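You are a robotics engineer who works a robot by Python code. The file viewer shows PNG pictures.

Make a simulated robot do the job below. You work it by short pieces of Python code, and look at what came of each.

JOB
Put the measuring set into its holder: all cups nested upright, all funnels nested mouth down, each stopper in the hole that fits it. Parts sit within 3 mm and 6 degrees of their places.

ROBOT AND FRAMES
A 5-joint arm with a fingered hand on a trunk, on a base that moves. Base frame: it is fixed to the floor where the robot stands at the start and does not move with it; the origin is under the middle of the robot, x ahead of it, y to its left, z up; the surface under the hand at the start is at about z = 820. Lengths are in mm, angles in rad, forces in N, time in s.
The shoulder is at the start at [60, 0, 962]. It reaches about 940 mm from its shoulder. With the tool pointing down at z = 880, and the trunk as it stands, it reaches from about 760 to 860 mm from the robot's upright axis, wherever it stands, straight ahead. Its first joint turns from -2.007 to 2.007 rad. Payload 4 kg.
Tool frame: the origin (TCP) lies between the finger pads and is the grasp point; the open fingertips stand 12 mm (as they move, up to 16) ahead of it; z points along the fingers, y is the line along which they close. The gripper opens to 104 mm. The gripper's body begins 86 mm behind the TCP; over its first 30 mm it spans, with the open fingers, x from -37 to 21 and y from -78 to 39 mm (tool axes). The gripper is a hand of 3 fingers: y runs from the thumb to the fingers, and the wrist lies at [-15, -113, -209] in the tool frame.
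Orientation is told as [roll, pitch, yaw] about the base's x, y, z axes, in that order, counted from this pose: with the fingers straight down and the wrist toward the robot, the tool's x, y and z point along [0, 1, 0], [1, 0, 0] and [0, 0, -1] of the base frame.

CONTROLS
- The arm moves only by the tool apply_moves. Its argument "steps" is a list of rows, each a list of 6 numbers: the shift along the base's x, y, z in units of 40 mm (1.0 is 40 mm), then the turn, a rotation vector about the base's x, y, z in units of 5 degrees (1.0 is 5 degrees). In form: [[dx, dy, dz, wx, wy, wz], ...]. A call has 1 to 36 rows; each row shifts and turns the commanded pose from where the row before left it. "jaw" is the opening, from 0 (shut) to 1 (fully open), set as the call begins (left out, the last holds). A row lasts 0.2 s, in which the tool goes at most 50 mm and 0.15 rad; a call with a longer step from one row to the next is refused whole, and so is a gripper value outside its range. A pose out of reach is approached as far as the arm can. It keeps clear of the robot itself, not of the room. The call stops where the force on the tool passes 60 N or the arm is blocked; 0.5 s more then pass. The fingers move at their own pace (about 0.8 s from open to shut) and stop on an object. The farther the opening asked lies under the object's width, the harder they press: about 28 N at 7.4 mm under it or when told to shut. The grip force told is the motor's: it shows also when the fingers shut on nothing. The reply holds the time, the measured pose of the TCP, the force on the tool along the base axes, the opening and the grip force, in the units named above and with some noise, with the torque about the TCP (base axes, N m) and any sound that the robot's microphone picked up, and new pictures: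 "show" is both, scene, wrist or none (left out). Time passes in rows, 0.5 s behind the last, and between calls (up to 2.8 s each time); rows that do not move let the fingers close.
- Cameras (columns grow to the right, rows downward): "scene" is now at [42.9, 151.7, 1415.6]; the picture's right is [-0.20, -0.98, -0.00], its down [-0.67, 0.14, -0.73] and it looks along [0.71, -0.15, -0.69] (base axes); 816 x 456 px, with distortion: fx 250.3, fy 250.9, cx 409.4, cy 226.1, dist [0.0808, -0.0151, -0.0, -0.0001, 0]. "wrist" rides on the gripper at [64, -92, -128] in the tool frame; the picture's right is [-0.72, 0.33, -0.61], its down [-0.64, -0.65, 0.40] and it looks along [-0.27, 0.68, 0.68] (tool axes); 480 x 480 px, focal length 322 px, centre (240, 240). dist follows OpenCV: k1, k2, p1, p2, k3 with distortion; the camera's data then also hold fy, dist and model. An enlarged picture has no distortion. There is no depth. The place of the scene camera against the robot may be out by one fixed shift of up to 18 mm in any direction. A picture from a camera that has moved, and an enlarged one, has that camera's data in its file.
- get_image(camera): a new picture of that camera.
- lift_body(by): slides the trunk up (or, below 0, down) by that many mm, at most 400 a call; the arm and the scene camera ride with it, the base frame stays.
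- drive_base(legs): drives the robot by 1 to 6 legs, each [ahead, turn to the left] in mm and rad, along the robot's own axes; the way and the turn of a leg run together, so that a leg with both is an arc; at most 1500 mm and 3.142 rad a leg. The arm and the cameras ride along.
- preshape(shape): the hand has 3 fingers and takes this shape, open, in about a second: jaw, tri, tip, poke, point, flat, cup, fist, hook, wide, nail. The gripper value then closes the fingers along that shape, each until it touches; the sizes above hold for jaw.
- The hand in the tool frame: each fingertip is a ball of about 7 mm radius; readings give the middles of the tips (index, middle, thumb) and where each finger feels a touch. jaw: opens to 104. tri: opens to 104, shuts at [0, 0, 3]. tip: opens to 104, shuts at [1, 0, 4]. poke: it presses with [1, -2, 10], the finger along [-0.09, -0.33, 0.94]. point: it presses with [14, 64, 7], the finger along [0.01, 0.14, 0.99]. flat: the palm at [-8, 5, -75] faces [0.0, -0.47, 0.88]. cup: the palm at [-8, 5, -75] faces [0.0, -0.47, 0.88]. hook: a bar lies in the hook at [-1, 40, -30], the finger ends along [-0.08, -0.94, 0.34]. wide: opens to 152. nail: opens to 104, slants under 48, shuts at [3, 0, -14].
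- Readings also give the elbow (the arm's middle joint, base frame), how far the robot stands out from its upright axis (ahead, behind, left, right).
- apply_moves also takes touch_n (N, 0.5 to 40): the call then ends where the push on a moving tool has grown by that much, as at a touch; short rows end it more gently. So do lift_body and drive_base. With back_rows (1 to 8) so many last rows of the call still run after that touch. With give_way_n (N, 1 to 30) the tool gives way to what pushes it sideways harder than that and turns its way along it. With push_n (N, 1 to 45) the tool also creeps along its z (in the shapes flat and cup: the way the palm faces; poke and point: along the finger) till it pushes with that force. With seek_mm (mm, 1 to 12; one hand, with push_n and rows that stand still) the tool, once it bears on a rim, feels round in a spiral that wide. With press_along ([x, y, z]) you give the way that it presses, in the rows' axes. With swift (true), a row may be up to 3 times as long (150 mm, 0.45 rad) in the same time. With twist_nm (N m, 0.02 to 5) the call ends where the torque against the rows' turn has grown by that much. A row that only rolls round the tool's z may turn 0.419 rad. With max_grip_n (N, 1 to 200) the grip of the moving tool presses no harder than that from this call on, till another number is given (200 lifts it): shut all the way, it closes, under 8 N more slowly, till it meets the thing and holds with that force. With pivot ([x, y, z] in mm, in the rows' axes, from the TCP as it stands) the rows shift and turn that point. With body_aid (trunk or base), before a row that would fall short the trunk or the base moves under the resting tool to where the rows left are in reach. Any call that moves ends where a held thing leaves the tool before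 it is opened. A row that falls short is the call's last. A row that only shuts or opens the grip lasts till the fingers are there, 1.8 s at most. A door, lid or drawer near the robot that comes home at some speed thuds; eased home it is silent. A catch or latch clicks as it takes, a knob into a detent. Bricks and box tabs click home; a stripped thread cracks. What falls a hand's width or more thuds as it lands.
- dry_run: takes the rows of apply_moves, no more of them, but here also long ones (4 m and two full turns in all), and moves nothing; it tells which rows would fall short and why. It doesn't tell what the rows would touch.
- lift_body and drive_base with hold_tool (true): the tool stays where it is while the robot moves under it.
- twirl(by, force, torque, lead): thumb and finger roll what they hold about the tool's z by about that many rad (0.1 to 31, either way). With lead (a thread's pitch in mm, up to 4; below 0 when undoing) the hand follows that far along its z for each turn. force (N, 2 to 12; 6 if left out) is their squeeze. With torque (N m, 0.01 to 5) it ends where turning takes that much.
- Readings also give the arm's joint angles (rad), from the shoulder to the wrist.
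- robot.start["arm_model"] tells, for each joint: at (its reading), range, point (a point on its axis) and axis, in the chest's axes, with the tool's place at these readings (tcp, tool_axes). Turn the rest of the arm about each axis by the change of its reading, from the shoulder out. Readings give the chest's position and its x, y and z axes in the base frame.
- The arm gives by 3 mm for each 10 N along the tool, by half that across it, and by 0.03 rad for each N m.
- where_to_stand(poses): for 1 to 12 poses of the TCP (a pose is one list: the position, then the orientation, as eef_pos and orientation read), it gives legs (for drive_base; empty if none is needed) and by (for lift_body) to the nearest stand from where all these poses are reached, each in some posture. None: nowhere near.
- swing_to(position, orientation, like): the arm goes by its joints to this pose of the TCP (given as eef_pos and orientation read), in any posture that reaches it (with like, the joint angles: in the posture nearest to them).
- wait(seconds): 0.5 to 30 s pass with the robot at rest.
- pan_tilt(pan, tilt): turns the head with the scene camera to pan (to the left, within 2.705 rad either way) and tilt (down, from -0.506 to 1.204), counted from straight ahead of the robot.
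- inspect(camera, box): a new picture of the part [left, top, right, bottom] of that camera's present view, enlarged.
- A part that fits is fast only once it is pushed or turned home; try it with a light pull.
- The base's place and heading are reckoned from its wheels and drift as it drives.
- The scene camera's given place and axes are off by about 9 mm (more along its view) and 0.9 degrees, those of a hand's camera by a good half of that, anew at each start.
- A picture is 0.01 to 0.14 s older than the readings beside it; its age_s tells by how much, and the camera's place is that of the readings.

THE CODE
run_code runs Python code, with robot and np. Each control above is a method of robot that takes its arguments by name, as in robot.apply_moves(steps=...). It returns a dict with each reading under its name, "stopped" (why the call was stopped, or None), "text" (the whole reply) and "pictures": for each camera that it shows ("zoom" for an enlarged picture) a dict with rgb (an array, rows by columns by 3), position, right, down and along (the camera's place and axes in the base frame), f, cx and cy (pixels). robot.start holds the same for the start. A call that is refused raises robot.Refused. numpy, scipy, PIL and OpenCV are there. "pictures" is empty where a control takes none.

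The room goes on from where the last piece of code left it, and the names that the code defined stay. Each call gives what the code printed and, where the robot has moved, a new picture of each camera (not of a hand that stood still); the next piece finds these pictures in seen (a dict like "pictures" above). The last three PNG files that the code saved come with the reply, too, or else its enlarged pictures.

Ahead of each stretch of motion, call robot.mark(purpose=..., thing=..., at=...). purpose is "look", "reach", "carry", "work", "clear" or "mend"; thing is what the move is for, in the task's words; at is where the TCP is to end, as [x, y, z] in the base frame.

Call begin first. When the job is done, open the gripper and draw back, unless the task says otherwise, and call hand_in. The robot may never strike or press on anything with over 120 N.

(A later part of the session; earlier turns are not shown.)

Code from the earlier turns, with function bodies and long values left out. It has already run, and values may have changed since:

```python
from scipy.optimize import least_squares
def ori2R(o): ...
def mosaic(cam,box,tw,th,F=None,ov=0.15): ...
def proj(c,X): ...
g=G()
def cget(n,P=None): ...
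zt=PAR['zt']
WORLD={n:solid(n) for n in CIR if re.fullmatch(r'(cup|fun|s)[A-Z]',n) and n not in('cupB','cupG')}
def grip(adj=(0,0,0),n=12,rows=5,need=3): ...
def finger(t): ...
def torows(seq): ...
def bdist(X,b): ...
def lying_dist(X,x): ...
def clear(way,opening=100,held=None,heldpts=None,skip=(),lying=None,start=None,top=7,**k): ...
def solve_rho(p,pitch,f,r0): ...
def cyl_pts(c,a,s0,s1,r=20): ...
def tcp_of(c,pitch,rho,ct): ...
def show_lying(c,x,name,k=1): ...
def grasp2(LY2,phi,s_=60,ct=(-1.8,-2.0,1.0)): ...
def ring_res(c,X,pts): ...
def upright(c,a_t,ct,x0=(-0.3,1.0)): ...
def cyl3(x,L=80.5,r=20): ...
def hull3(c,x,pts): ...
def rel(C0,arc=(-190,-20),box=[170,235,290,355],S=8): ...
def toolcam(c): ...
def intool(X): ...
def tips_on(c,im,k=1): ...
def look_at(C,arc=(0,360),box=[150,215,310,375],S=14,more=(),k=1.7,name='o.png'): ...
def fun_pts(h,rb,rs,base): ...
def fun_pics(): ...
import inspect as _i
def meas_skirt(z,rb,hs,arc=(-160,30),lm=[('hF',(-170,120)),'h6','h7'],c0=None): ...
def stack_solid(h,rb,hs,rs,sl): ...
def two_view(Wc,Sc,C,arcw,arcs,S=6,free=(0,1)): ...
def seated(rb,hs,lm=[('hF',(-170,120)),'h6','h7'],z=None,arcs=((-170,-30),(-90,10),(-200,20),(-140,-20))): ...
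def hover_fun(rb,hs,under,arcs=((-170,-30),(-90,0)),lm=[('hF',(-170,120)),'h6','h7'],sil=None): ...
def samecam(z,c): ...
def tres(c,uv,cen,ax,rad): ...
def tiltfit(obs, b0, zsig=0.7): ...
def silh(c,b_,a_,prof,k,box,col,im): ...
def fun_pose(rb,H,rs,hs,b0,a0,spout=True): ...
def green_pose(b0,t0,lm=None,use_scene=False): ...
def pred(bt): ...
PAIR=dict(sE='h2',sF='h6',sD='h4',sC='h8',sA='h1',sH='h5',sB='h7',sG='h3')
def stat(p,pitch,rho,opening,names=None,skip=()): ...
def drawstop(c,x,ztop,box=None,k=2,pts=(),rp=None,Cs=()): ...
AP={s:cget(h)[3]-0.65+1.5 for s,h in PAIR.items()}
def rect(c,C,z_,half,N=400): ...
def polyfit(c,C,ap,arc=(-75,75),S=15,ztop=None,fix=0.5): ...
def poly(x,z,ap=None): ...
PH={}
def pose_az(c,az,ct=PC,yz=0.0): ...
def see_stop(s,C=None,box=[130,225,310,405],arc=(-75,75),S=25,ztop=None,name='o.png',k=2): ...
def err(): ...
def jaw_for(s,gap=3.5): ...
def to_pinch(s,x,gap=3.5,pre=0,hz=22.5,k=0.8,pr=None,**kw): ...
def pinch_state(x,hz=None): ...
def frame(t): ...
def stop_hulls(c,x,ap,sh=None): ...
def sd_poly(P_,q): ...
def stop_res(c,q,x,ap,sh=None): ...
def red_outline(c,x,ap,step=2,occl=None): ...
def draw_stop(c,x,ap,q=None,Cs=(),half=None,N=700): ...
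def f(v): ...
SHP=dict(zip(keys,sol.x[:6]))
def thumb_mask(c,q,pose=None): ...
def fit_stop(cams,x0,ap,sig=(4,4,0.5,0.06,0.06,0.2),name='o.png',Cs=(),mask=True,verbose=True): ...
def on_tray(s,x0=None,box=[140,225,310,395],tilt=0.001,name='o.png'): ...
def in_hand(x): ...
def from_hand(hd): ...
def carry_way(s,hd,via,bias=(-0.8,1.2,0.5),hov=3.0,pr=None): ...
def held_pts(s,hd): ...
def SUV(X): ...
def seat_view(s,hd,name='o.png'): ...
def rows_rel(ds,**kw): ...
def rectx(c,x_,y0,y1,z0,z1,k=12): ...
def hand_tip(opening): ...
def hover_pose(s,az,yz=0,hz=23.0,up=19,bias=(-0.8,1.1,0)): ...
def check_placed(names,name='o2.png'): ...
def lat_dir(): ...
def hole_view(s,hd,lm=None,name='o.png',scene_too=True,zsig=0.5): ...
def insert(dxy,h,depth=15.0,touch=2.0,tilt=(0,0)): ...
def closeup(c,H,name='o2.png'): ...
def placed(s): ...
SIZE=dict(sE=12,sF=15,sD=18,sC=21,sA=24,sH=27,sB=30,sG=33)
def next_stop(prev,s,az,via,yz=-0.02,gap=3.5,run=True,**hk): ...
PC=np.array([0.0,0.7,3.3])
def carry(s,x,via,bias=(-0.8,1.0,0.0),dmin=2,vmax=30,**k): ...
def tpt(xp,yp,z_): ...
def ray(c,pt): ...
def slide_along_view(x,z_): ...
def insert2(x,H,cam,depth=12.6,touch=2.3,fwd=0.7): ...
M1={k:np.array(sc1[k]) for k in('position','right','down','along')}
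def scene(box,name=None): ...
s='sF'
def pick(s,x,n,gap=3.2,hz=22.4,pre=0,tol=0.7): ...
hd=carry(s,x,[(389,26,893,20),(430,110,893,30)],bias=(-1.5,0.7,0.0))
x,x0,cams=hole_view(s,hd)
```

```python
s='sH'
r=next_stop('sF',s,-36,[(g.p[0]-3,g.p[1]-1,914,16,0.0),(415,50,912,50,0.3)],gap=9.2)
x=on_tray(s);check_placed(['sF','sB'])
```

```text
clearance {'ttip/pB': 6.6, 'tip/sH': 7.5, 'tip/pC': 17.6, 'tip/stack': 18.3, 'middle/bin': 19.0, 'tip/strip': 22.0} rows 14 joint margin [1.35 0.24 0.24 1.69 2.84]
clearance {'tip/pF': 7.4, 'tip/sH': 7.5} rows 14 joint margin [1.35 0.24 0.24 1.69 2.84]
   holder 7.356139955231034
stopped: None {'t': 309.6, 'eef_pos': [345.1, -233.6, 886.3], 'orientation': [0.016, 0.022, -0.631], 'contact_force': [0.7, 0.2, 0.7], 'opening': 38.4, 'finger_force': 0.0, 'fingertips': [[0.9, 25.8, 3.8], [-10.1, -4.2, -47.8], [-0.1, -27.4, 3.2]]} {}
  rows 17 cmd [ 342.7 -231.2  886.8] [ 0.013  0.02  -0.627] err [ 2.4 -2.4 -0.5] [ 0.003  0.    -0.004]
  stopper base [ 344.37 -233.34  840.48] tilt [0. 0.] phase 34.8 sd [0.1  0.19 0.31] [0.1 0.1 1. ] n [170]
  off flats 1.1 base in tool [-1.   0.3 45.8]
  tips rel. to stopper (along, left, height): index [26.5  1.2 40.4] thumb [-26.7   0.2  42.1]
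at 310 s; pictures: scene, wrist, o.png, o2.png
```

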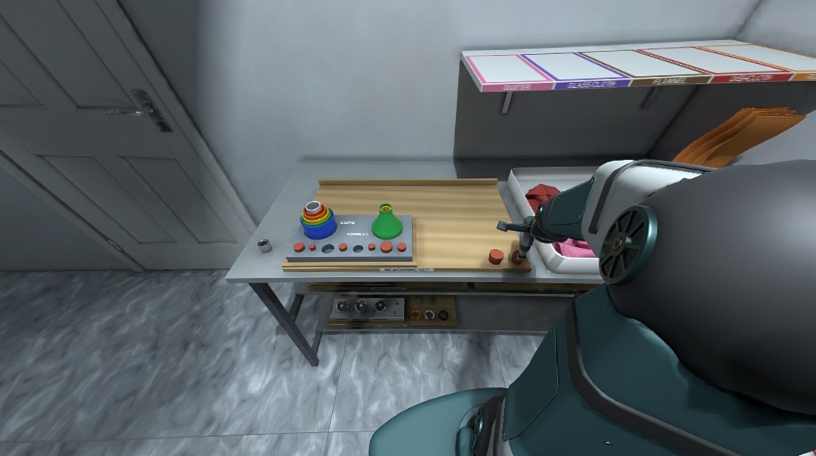

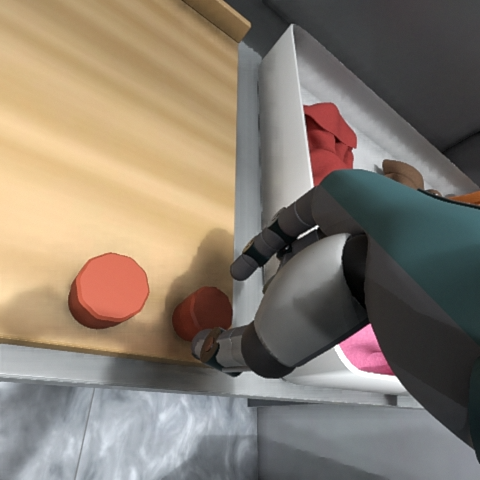

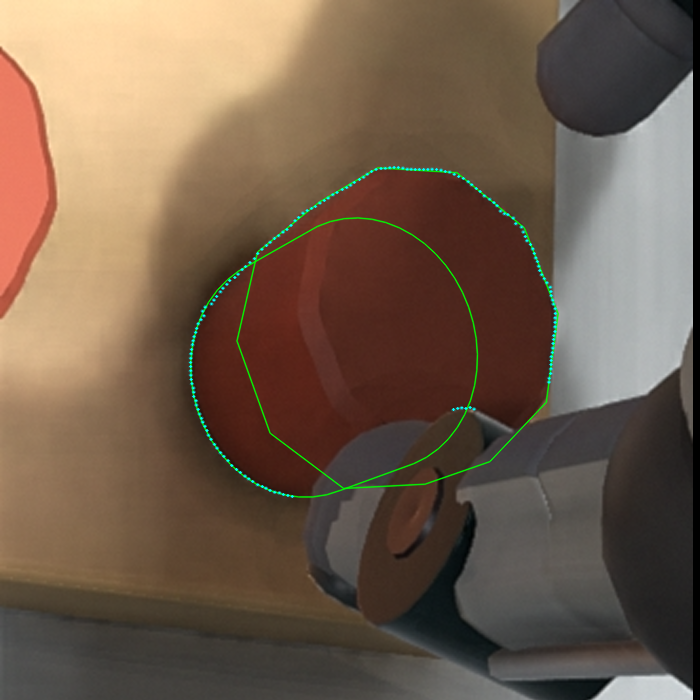

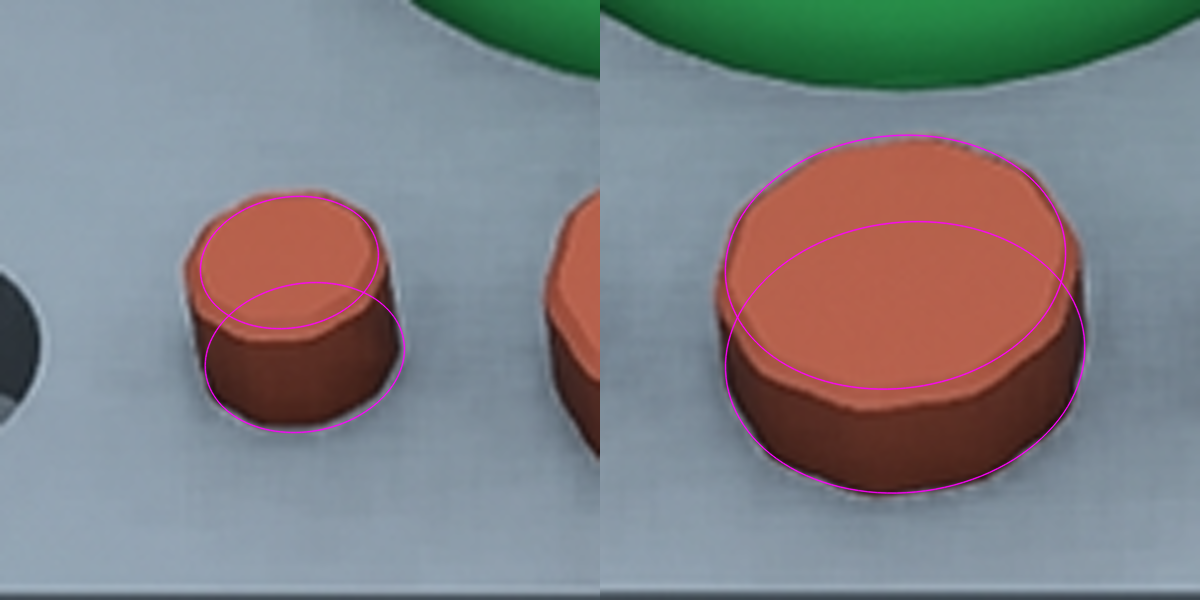

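```python
exec(_i.getsource(pick).replace('k=0.7','k=1.0'))
x=pick(s,x,3.8,gap=3.2,hz=22.0)
```

```text
stopped: None {'t': 311.1, 'eef_pos': [344.2, -232.0, 865.0], 'orientation': [0.016, 0.022, -0.631], 'contact_force': [-0.7, -0.3, 0.2], 'opening': 36.4, 'finger_force': 0.1, 'fingertips': [[-0.2, 24.8, 3.6], [-10.1, -4.2, -47.8], [-0.1, -26.0, 3.0]]} {}
  rows 5 cmd [ 341.4 -230.6  867.4] [ 0.013  0.02  -0.628] err [ 2.8 -1.4 -2.4] [ 0.003  0.    -0.003]
  stopper base [ 344.5  -232.6   838.97] tilt [0. 0.] phase 34.0 sd [0.14 0.24 0.34] [0.1 0.1 1.1] n [165]
  off flats 1.8 base in tool [-0.7  1.2 26. ]
  tips rel. to stopper (along, left, height): index [24.1  0.2 19.3] thumb [-26.7   0.3  21. ]
  pinch off by [-0.2 -0.3  0.6]
stopped: None {'t': 312.9, 'eef_pos': [344.2, -232.1, 865.1], 'orientation': [0.016, 0.02, -0.631], 'contact_force': [0.5, -0.1, 0.3], 'opening': 25.7, 'finger_force': 4.1, 'fingertips': [[0.2, 20.3, 4.2], [-8.6, -3.8, -54.4], [0.2, -21.0, 3.0]]} {'mean force': [-0.13, -0.05, 0.1], 'touch': [[0.3, 15.0, 4.4], None, [-0.3, -14.9, 2.8]]}
  rows 6 cmd [ 341.4 -230.6  867.4] [ 0.013  0.02  -0.628] err [ 2.8 -1.5 -2.3] [ 0.002 -0.002 -0.003]
  stopper base [ 343.73 -232.54  839.82] tilt [-0.5  2.2] phase 33.8 sd [0.18 0.25 0.5 ] [0.6 0.9 1.2] n [156]
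  off flats 2.0 base in tool [-1.   0.4 25.3]
  tips rel. to stopper (along, left, height): index [20.3  0.9 18.9] thumb [-20.9   0.9  21. ]
at 313 s; pictures: scene, wrist, o.png, o2.png
```

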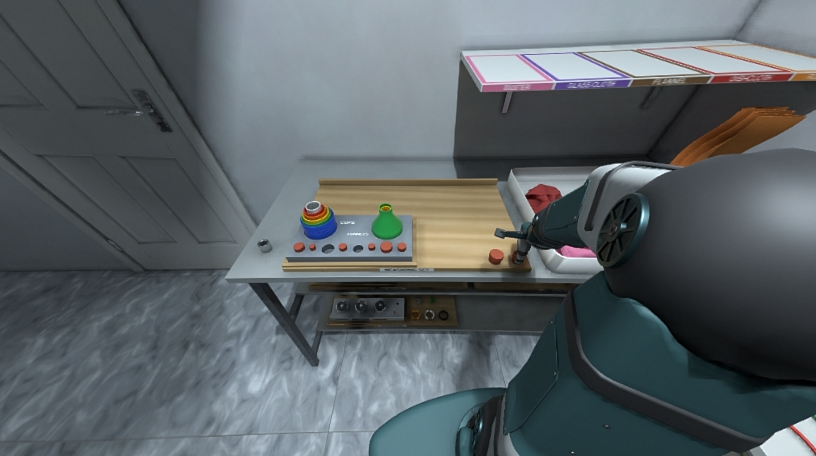

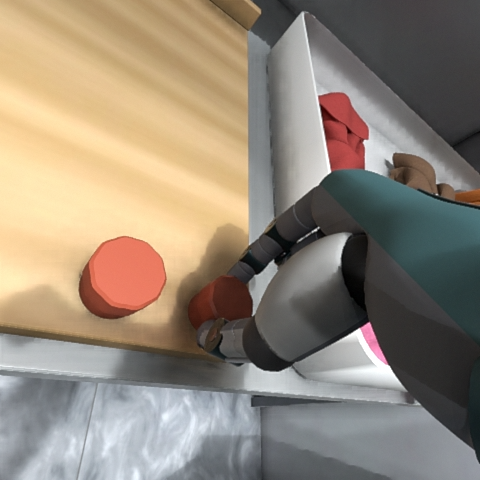

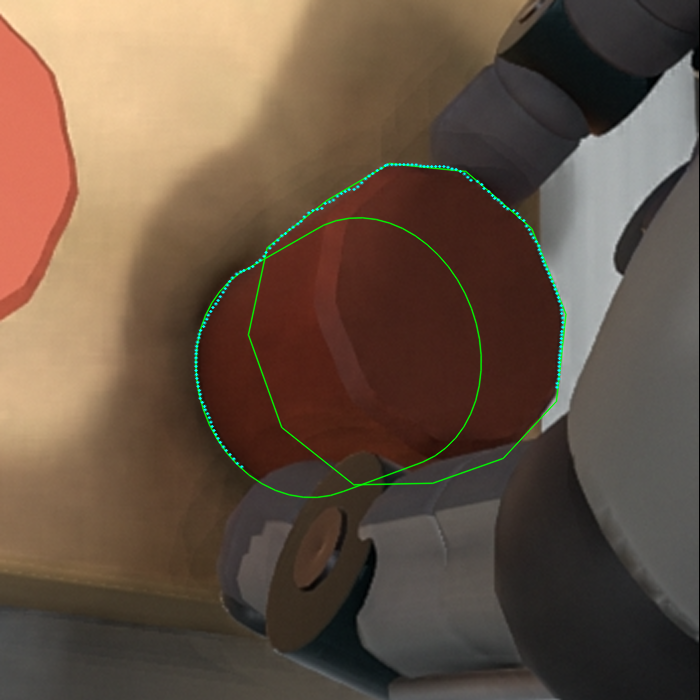

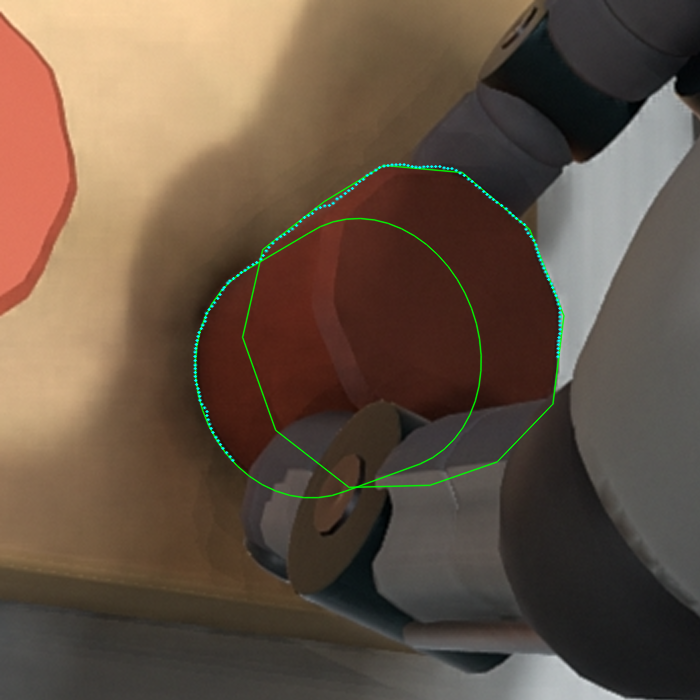

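```python
hd=carry(s,x,[(347,-229,882,14),(418,20,894,60),(436,140,894,30)],bias=(-1.5,1.0,0.3),vmax=32)
x,x0,cams=hole_view(s,hd)
```

```text
clearance {'held/holder': 2.9, 'held/pC': 9.2, 'held/pB': 9.3, 'held/pF': 9.5, 'held/sG': 12.9, 'held/pD': 13.8, 'tip/pD': 15.9, 'tip/holder': 16.6} rows 20 joint margin [1.35 0.24 0.21 1.66 2.98]
stopped: None {'t': 317.3, 'eef_pos': [449.9, 197.0, 897.5], 'orientation': [0.018, 0.022, 0.344], 'contact_force': [0.1, -0.3, 0.1], 'opening': 25.7, 'finger_force': 3.4, 'fingertips': [[0.2, 20.3, 4.2], [-8.6, -3.8, -54.4], [0.2, -21.0, 3.0]]} {'touch': [[-0.4, 14.9, 4.1], None, [1.3, -14.6, 3.4]]}
  rows 20 cmd [449.3 197.8 899.3] [0.013 0.02  0.353] err [ 0.6 -0.8 -1.8] [ 0.004  0.003 -0.009]
   lm h3 [-0.  0.  0. -0.] 120 0.1
   pose corr [ 0.02  0.01 -0.03] [0. 0. 0.]
  predicted offset [-0.52  0.25  2.59] [-1.9  0.7]
  stopper base [450.66 196.44 872.67] tilt [-1.2  0.7] phase 17.1 sd [0.27 0.15 0.4 ] [0.9 0.5 1.2] n [233]
  wrist offset [-0.22  0.35  1.91]
at 317 s; pictures: scene, wrist, o.png
```

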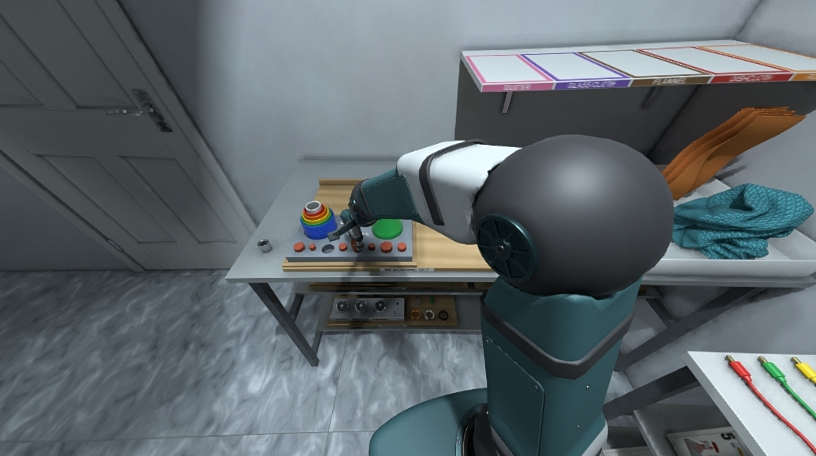

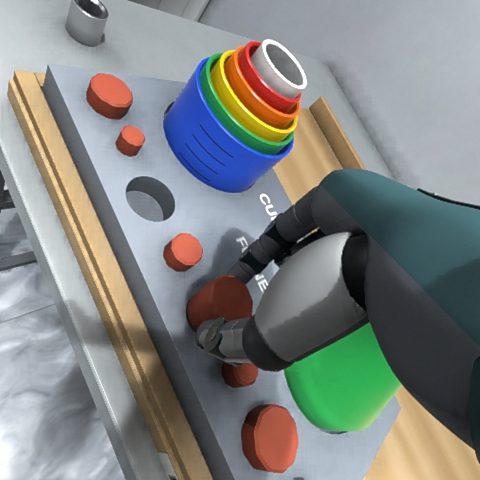

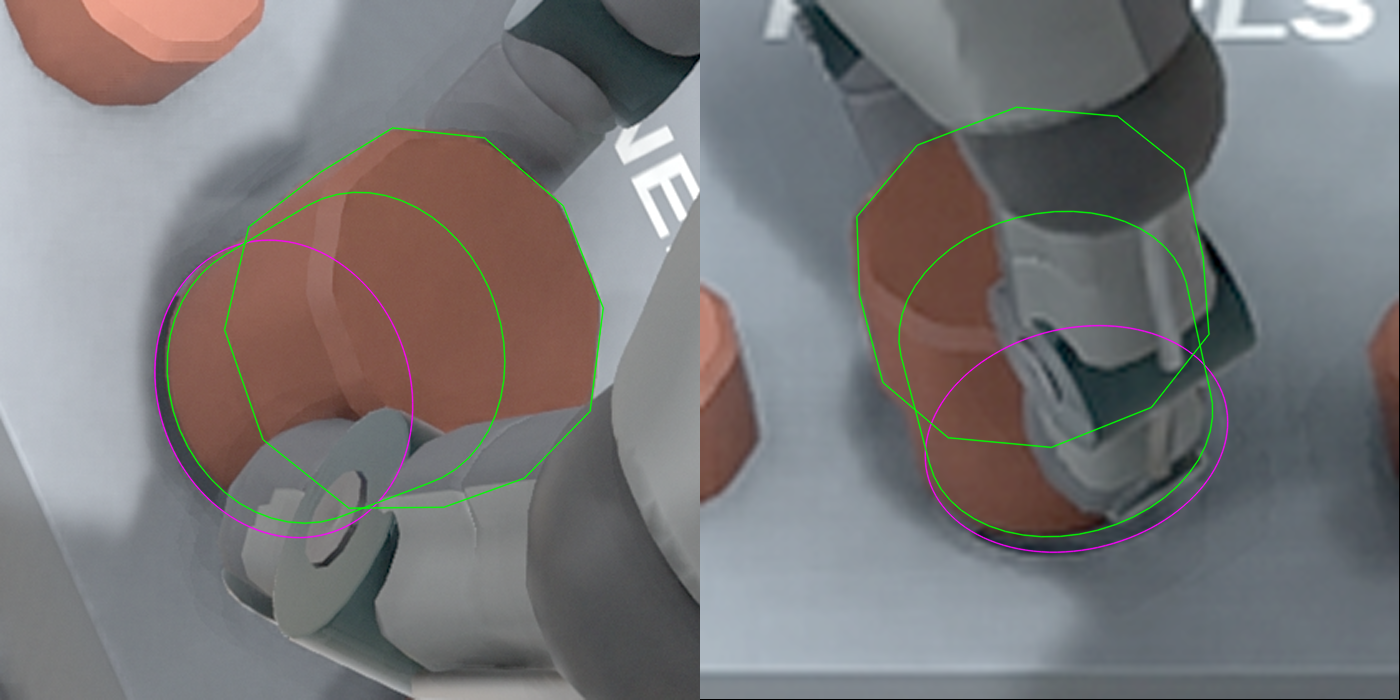

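```python
def fit_head(c,s_,x0=None,free_tilt=False):
    H=cget(PAIR[s_]);ap=AP[s_];xb=np.r_[H[:2],H[2]-SHP['hb'],0,0,0.] if x0 is None else np.array(x0)
    q=red_outline(c,xb,ap)
    if c.get('cam','wrist')=='wrist': q=thumb_mask(c,q)
    best=None
    for ph in np.radians([0,9,18,27]):
        def f(v):
            x_=xb.copy();x_[:2]=v[:2];x_[5]=v[2];A,_=stop_hulls(c,x_,ap+v[3]);return np.r_[sd_poly(A,q)*((x_[:3]-c['position'])@c['along'])/c['f'],v[3]*2]
        s__=least_squares(f,[*xb[:2],ph,0],loss='cauchy',f_scale=0.15)
        if best is None or s__.cost<best.cost: best=s__
    xb[:2]=best.x[:2];xb[5]=best.x[2];return xb,np.median(np.abs(best.fun)),q
cw=samecam(mosaic('wrist',[70,60,230,290],110,110,F=1200),cams[0]);HEAD={}
for s_ in('sA','sE','sD'):
    HEAD[s_],e,q=fit_head(cw,s_);print(s_,(HEAD[s_][:2]-cget(PAIR[s_])[:2]).round(2),round(e,2))
x[1]+=0.1;x[2]+=0.3;x[0]-=0.2
r=insert2(x,cget(PAIR[s]),cams[0],fwd=0.6,depth=12.2)
seat_view(s,hd)
```

```text
sA [0.61 0.15] 0.09
sE [-0.03  0.05] 0.05
sD [0.08 0.34] 0.06
[[-0.05, -0.19, -0.65], [-0.03, -0.13, -0.65], [1.09, -0.27, -1.9], [-0.04, -0.01, -2.6], [-0.08, -0.02, -3.4], [-0.08, -0.02, -3.3], [0.0, 0.0, -1.9]]
stopped: stopped in row 5: the force on the tool changed by as much as was asked; the commanded pose now lies on the row's line, as far along as the tool got {'t': 318.8, 'eef_pos': [452.3, 196.2, 895.0], 'orientation': [0.018, 0.022, 0.344], 'contact_force': [-0.1, 0.1, 0.2], 'opening': 25.7, 'finger_force': 3.8, 'fingertips': [[0.2, 20.3, 4.2], [-8.6, -3.8, -54.4], [0.2, -21.0, 3.0]]} {'touch': [[0.2, 15.0, 4.1], None, [1.4, -14.9, 3.3]]}
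  moved [ 1.  -0.6 -4.3] err [ 2.1 -1.  -0. ]
  depth 2.1
  base by readings, from hole [ 1.5 -0.5 -1. ]
at 319 s; pictures: scene, wrist, o.png
```

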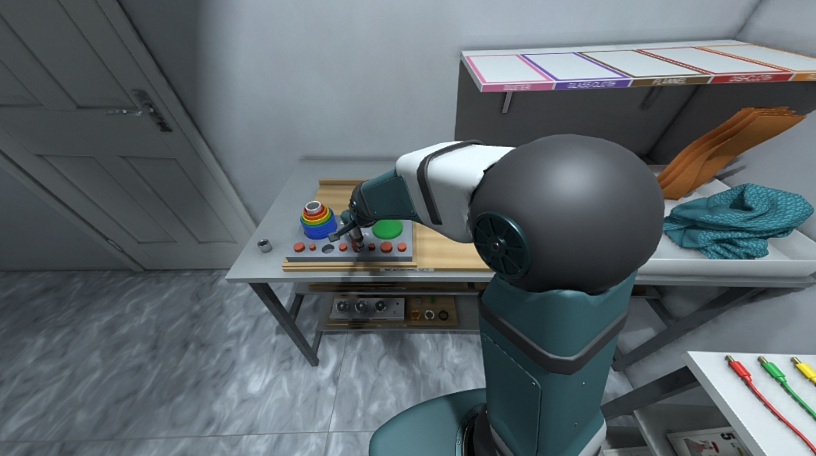

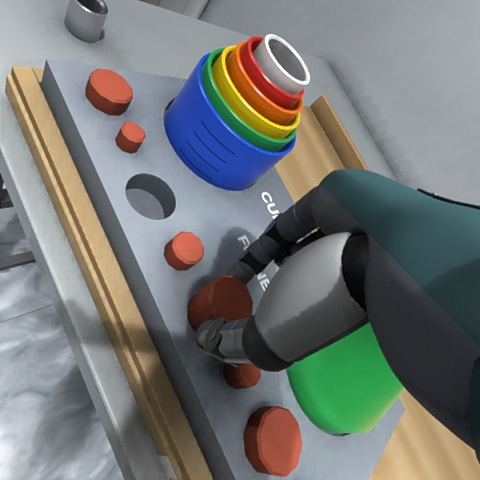

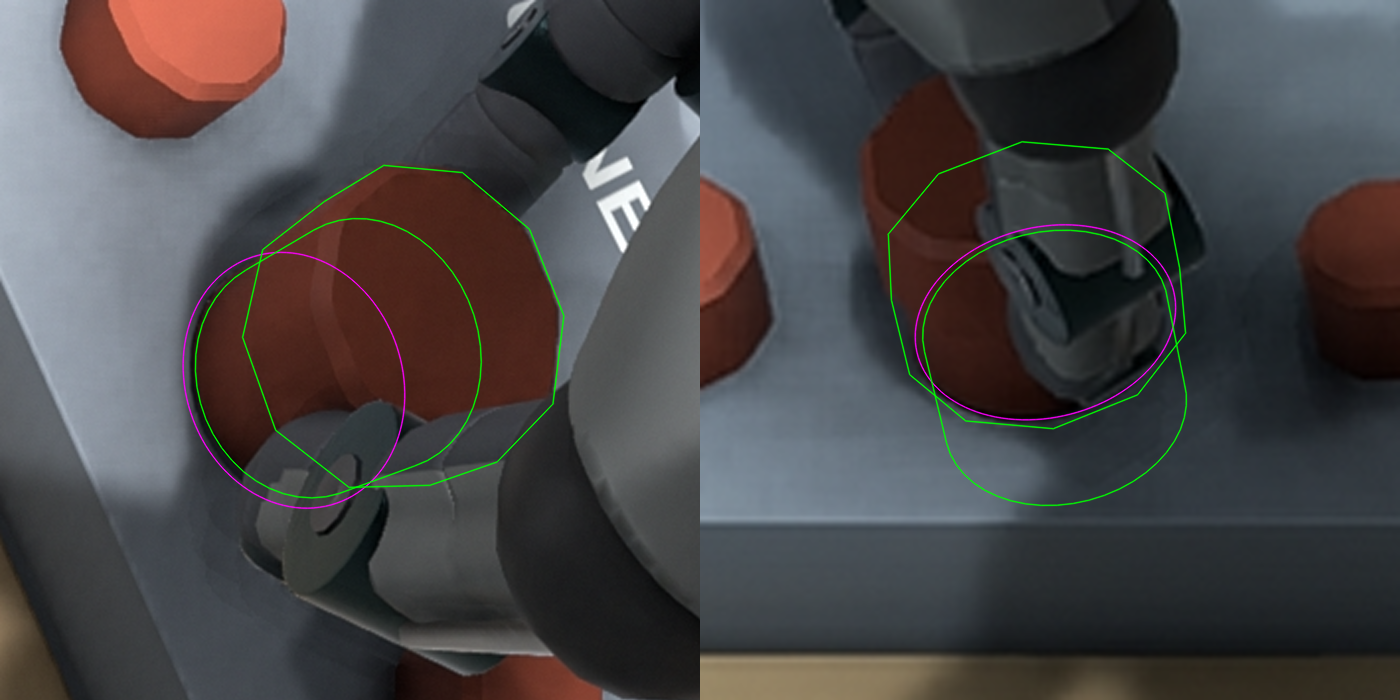

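```python
import inspect as _i
print(s, hd)
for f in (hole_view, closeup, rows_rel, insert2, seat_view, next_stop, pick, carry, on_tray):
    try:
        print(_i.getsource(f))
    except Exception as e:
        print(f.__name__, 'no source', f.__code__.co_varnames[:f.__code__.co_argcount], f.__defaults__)
x,x0,cams=hole_view(s,hd,zsig=1.0)
print(x,x0)
closeup(cams[0],cget('h5'))
```

```text
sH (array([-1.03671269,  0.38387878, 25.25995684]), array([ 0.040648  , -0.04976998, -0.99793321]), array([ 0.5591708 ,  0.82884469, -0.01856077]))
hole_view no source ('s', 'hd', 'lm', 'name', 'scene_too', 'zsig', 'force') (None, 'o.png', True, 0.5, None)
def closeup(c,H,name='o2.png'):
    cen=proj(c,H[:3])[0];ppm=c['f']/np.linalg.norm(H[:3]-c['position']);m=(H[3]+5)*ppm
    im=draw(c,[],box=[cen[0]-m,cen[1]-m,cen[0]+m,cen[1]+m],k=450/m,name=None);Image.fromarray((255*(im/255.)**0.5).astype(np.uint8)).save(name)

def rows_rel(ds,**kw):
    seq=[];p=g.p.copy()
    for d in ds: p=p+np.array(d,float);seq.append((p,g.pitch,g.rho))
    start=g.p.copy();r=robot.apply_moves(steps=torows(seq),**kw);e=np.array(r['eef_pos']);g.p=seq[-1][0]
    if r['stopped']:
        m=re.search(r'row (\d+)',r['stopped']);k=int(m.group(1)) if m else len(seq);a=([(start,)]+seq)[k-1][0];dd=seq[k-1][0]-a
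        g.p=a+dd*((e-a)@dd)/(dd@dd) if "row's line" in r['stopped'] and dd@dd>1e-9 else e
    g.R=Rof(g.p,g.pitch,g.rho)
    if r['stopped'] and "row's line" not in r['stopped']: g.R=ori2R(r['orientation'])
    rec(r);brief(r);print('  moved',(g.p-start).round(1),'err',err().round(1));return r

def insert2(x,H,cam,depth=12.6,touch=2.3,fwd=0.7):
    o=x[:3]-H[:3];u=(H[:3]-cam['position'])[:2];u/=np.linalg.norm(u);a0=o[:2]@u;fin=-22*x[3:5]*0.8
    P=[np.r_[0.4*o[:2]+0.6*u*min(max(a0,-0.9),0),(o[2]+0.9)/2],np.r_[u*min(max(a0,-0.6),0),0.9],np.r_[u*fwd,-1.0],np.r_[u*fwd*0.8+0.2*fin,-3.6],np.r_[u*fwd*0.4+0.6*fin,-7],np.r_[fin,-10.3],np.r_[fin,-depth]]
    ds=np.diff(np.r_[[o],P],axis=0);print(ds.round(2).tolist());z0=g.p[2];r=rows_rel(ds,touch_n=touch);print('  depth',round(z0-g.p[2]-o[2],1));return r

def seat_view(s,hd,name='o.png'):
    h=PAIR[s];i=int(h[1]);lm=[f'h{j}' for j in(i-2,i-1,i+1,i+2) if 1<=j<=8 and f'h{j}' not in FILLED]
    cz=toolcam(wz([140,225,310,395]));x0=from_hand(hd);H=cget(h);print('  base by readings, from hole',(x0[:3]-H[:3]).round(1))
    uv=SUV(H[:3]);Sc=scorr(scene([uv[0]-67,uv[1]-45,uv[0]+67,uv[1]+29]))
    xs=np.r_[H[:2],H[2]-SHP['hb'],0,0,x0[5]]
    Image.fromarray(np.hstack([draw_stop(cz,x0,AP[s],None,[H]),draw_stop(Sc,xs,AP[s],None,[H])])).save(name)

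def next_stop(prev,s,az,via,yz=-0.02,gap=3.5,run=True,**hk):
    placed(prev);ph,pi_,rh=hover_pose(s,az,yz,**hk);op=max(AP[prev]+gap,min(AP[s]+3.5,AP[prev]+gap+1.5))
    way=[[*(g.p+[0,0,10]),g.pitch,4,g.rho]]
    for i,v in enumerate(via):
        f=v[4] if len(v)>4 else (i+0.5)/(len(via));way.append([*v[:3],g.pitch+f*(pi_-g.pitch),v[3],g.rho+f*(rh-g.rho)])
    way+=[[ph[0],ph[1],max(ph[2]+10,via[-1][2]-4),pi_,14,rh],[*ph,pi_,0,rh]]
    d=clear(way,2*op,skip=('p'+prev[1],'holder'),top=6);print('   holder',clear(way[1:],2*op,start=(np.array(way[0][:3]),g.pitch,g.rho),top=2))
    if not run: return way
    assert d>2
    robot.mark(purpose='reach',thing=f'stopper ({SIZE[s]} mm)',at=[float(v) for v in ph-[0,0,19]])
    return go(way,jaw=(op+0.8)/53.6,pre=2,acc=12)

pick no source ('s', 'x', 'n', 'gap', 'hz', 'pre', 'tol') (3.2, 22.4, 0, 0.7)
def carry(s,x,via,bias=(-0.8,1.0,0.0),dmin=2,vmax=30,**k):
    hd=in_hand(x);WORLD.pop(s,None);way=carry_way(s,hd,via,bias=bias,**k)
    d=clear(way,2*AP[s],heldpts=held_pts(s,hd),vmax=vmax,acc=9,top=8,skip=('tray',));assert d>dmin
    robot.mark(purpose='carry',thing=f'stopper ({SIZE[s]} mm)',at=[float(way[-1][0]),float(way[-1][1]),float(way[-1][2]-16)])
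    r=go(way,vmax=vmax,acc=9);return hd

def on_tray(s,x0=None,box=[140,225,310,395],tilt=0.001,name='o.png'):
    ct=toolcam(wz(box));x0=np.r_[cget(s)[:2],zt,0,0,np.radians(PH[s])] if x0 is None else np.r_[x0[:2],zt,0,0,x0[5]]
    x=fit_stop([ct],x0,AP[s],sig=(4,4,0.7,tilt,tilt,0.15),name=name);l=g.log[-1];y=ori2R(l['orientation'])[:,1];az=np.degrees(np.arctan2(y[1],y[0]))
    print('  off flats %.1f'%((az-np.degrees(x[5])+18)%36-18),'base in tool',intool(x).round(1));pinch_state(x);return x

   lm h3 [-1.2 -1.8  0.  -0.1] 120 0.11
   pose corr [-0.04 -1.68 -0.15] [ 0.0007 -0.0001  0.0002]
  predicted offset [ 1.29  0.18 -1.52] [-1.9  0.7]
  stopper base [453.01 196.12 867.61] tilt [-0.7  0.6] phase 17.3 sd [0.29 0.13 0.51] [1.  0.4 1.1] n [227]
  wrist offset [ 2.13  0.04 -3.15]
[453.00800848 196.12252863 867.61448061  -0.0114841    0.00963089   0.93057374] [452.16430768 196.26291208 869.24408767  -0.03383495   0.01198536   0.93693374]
at 319 s; pictures: o.png, o2.png
```

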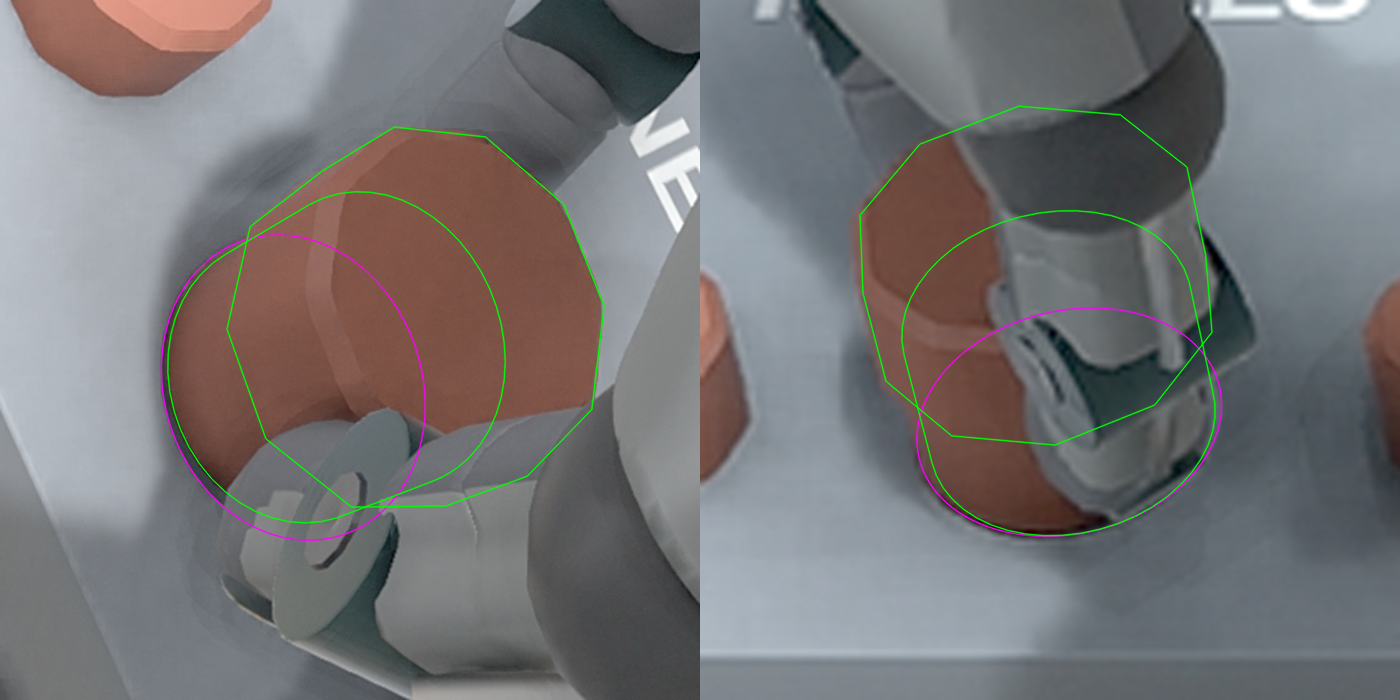

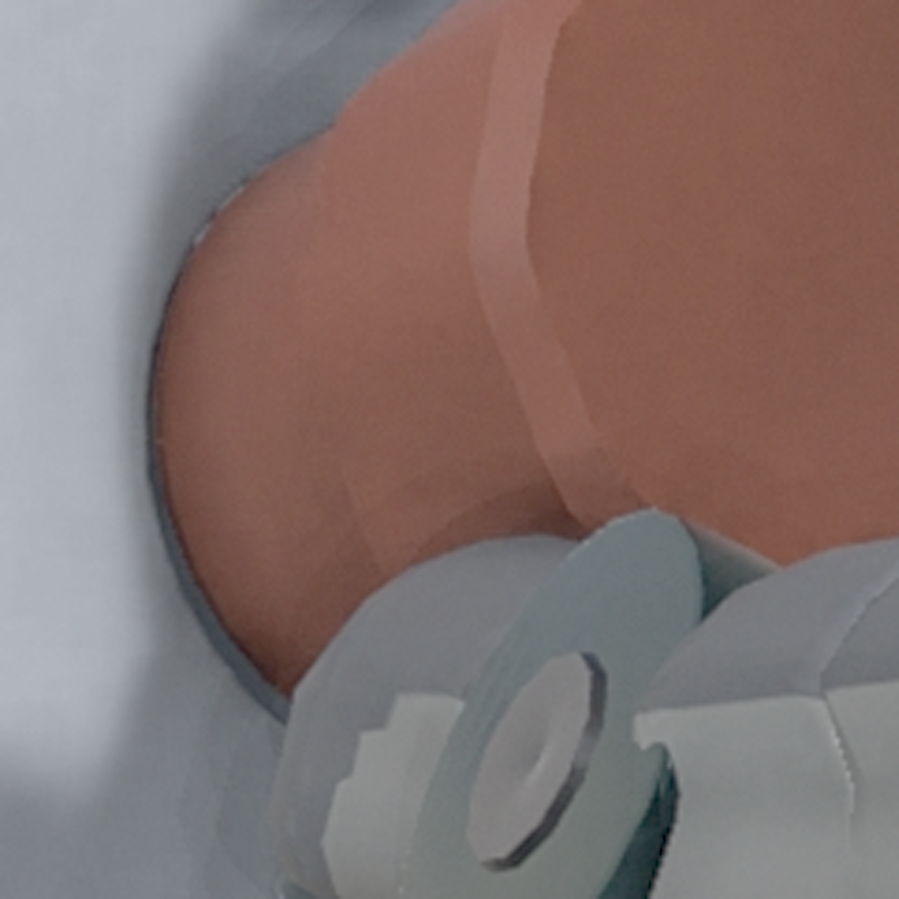

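```python
print(cget('h5'),SHP,AP[s],SIZE[s]); print(g.p,g.pitch,g.rho,err()); l=g.log[-1]; print({k:v for k,v in l.items() if k not in('pictures',)})
c=cams[0];H=cget('h5');print(c['position'])
for nm,d in (('+x',[5,0,0]),('+y',[0,5,0]),('-z',[0,0,-5])):
    print(nm,(proj(c,H[:3]+np.array(d))[0]-proj(c,H[:3])[0]).round(1))
```

```text
[450.87723703 196.08497785 870.76149553  14.13907103] {'dap': -0.0598028794772406, 'dr': 1.6506483727001038, 'hb': 15.449269164606518, 'c1': 1.0509990045579969, 'c2': 3.1763898469310263e-05, 'H': 28.76026767176465} 14.989071034357256 27
[450.24914326 197.18333732 895.04396084] 0.019879008630721527 0.022866344181742996 [ 2.05085674 -0.98333732 -0.04396084]
{'stopped': "stopped in row 5: the force on the tool changed by as much as was asked; the commanded pose now lies on the row's line, as far along as the tool got", 'text': "t: 318.8\neef_pos: [452.3, 196.2, 895.0]\norientation: [0.018, 0.022, 0.344]\ncontact_force: [-0.1, 0.1, 0.2]\nft_torque: [-0.01, -0.03, 0.0]\nopening: 25.7\nfinger_force: 3.8\nshape: tip\nfingertips: [[0.2, 20.3, 4.2], [-8.6, -3.8, -54.4], [0.2, -21.0, 3.0]]\ntouch: [[0.2, 15.0, 4.1], -, [1.4, -14.9, 3.3]]\njoint angles: [-0.365, 0.162, 0.0, 2.059, 0.0, 0.295, 0.028]\nelbow: [68.9, 31.8, 1291.6]\njoints allow a turn about the tool's z of: [0.0, 0.0]\ntrunk travel left (down, up): [-475.0, 515.0]\nrobot x, y, heading: [-73.1, 0.7, -0.001]\nstands out: [576.0, 286.0, 326.0, 326.0]\nchest position: [-74.7, -0.8, 961.7]\nchest axes: [[1.0, 0.0013, 0.0], [-0.0013, 1.0, -0.0001], [0.0, 0.0001, 1.0]]\nhead pan, tilt: [-0.202, 0.757]\nstopped in row 5: the force on the tool changed by as much as was asked; the commanded pose now lies on the row's line, as far along as the tool got", 't': 318.8, 'eef_pos': [452.3, 196.2, 895.0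], 'orientation': [0.018, 0.022, 0.344], 'contact_force': [-0.1, 0.1, 0.2], 'ft_torque': [-0.01, -0.03, 0.0], 'opening': 25.7, 'finger_force': 3.8, 'shape': 'tip', 'fingertips': [[0.2, 20.3, 4.2], [-8.6, -3.8, -54.4], [0.2, -21.0, 3.0]], 'touch': [[0.2, 15.0, 4.1], None, [1.4, -14.9, 3.3]], 'joint angles': [-0.365, 0.162, 0.0, 2.059, 0.0, 0.295, 0.028], 'elbow': [68.9, 31.8, 1291.6], "joints allow a turn about the tool's z of": [0.0, 0.0], 'trunk travel left (down, up)': [-475.0, 515.0], 'robot x, y, heading': [-73.1, 0.7, -0.001], 'stands out': [576.0, 286.0, 326.0, 326.0], 'chest position': [-74.7, -0.8, 961.7], 'chest axes': [[1.0, 0.0013, 0.0], [-0.0013, 1.0, -0.0001], [0.0, 0.0001, 1.0]], 'head pan, tilt': [-0.202, 0.757], 'stopped in row 5': "the force on the tool changed by as much as was asked; the commanded pose now lies on the row's line, as far along as the tool got"}
[ 339.66203417  224.44288561 1039.60577337]
+x [ 20.4 -18.3]
+y [-18.7 -26.5]
-z [-16.6   7.7]
at 319 s; pictures: none, as the robot has not moved
```

```python
robot.mark(purpose='carry',thing='stopper (27 mm)',at=[451.5,195.6,884.0])
r=rows_rel([[-0.5,-0.7,0.3],[-0.1,-0.1,-1.8],[0,0,-3],[0,0,-3.3],[0,0,-3.0]],touch_n=2.3)
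seat_view(s,hd)
```

```text
stopped: None {'t': 320.2, 'eef_pos': [451.7, 195.6, 884.0], 'orientation': [0.017, 0.022, 0.344], 'contact_force': [0.0, 0.6, -0.1], 'opening': 25.7, 'finger_force': 3.4, 'fingertips': [[0.2, 20.3, 4.2], [-8.6, -3.8, -54.4], [0.2, -21.0, 3.0]]} {'touch': [[0.7, 14.8, 4.0], None, [0.7, -15.5, 3.3]]}
  moved [ -0.6  -0.8 -10.8] err [ 2.1 -0.8 -0.2]
  base by readings, from hole [  0.9  -1.1 -12. ]
at 320 s; pictures: scene, wrist, o.png
```

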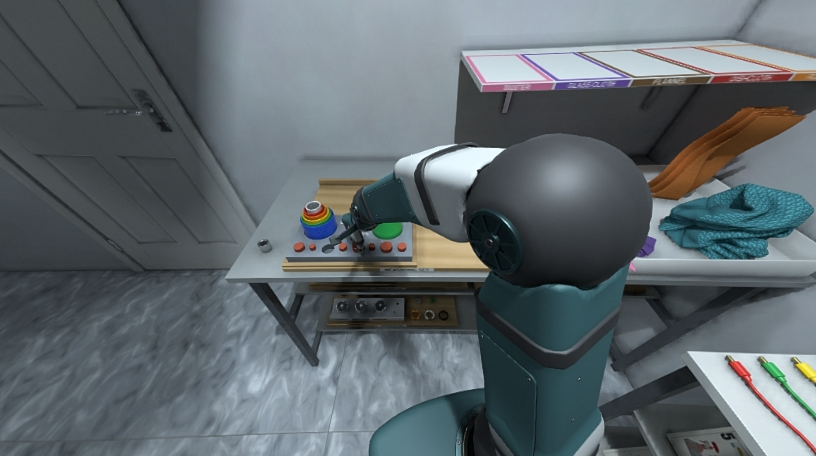

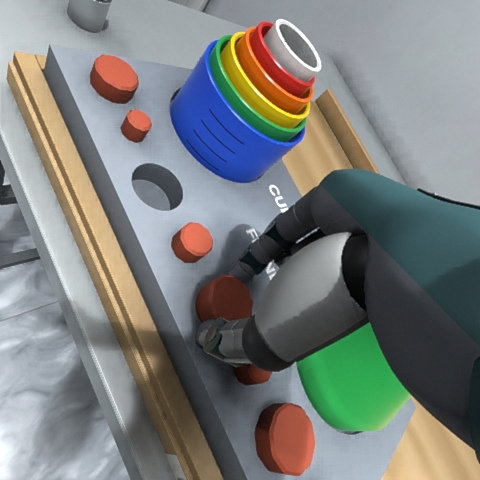

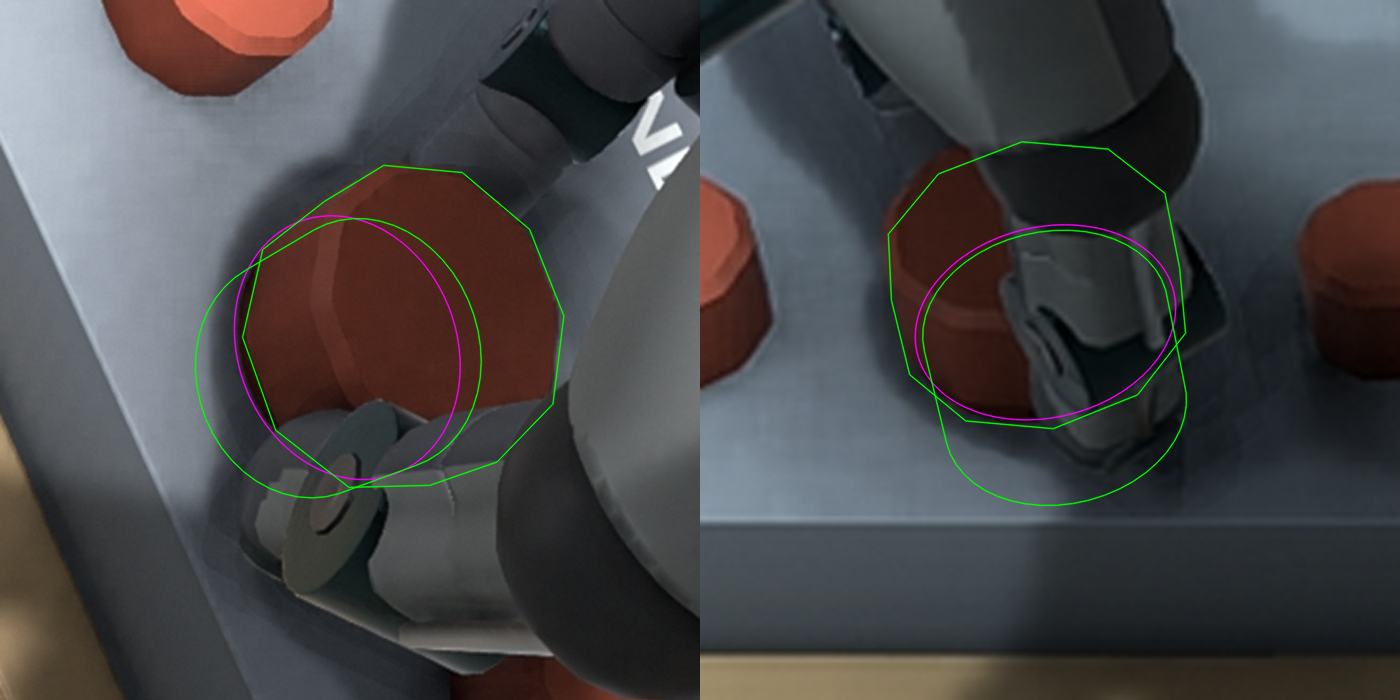

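```python
print(cget('sG'),PH['sG'],AP['sG'],AP['sH'],list(WORLD.keys()))
Sc=scene([430,230,560,320]) if False else None
way=next_stop('sH','sG',-10,[(g.p[0]-3,g.p[1]-1,914,16,0.0),(415,50,912,50,0.3)],gap=6,run=False)
print(np.round(way,3))
```

```text
[ 356.00495967 -174.24120701  869.53969924   18.10394474] 26.0 17.992515483375215 14.989071034357256 ['sG', 'nest', 'stack', 'pB', 'pC', 'pD', 'pE', 'pA', 'pF']
clearance {'tip/sG': 7.7, 'tip/stack': 13.4, 'tip/pD': 15.0, 'ttip/pF': 16.5, 'tip/pB': 17.8, 'tip/pC': 18.8} rows 14 joint margin [1.52 0.19 0.19 1.67 2.67]
clearance {'tip/pH': 3.4, 'tip/sG': 7.7} rows 14 joint margin [1.52 0.19 0.19 1.68 2.67]
   holder 3.396330640091164
[[ 449.649  196.383  894.244    0.02     4.       0.023]
 [ 446.649  195.383  914.       0.02    16.       0.023]
 [ 415.      50.     912.       0.012   50.      -0.085]
 [ 356.729 -172.937  908.      -0.007   14.      -0.336]
 [ 356.729 -172.937  886.798   -0.007    0.      -0.336]]
at 320 s; pictures: none, as the robot has not moved
```

```python
s='sG'
r=next_stop('sH',s,-10,[(g.p[0]-3,g.p[1]-1,914,16,0.0),(415,50,912,50,0.3)],gap=6)
x=on_tray(s); print(x); check_placed(['sH'])
```

```text
clearance {'tip/sG': 7.7, 'tip/stack': 13.4, 'tip/pD': 15.0, 'ttip/pF': 16.5, 'tip/pB': 17.8, 'tip/pC': 18.8} rows 14 joint margin [1.52 0.19 0.19 1.67 2.67]
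clearance {'tip/pH': 3.4, 'tip/sG': 7.7} rows 14 joint margin [1.52 0.19 0.19 1.68 2.67]
   holder 3.396330640091164
stopped: None {'t': 324.9, 'eef_pos': [359.2, -175.5, 887.2], 'orientation': [-0.2, 0.013, -0.179], 'contact_force': [0.0, 0.2, 0.1], 'opening': 42.1, 'finger_force': 0.1, 'fingertips': [[-0.8, 28.2, 3.9], [-7.8, -4.3, -47.9], [-0.7, -29.6, 2.7]]} {}
  rows 17 cmd [ 356.7 -172.9  886.8] [-0.202  0.02  -0.173] err [ 2.5 -2.6  0.4] [ 0.001 -0.007 -0.006]
  stopper base [ 357.84 -177.19  840.47] tilt [ 0. -0.] phase 26.4 sd [0.14 0.17 0.25] [0.1 0.1 1.1] n [222]
  off flats -0.7 base in tool [ 7.4 -0.4 46.2]
  tips rel. to stopper (along, left, height): index [29.2  0.3 41.6] thumb [-28.6   0.7  43.5]
[ 357.8370238  -177.18883562  840.47341637    0.00001349   -0.00001665    0.46149457]
at 325 s; pictures: scene, wrist, o.png, o2.png
```

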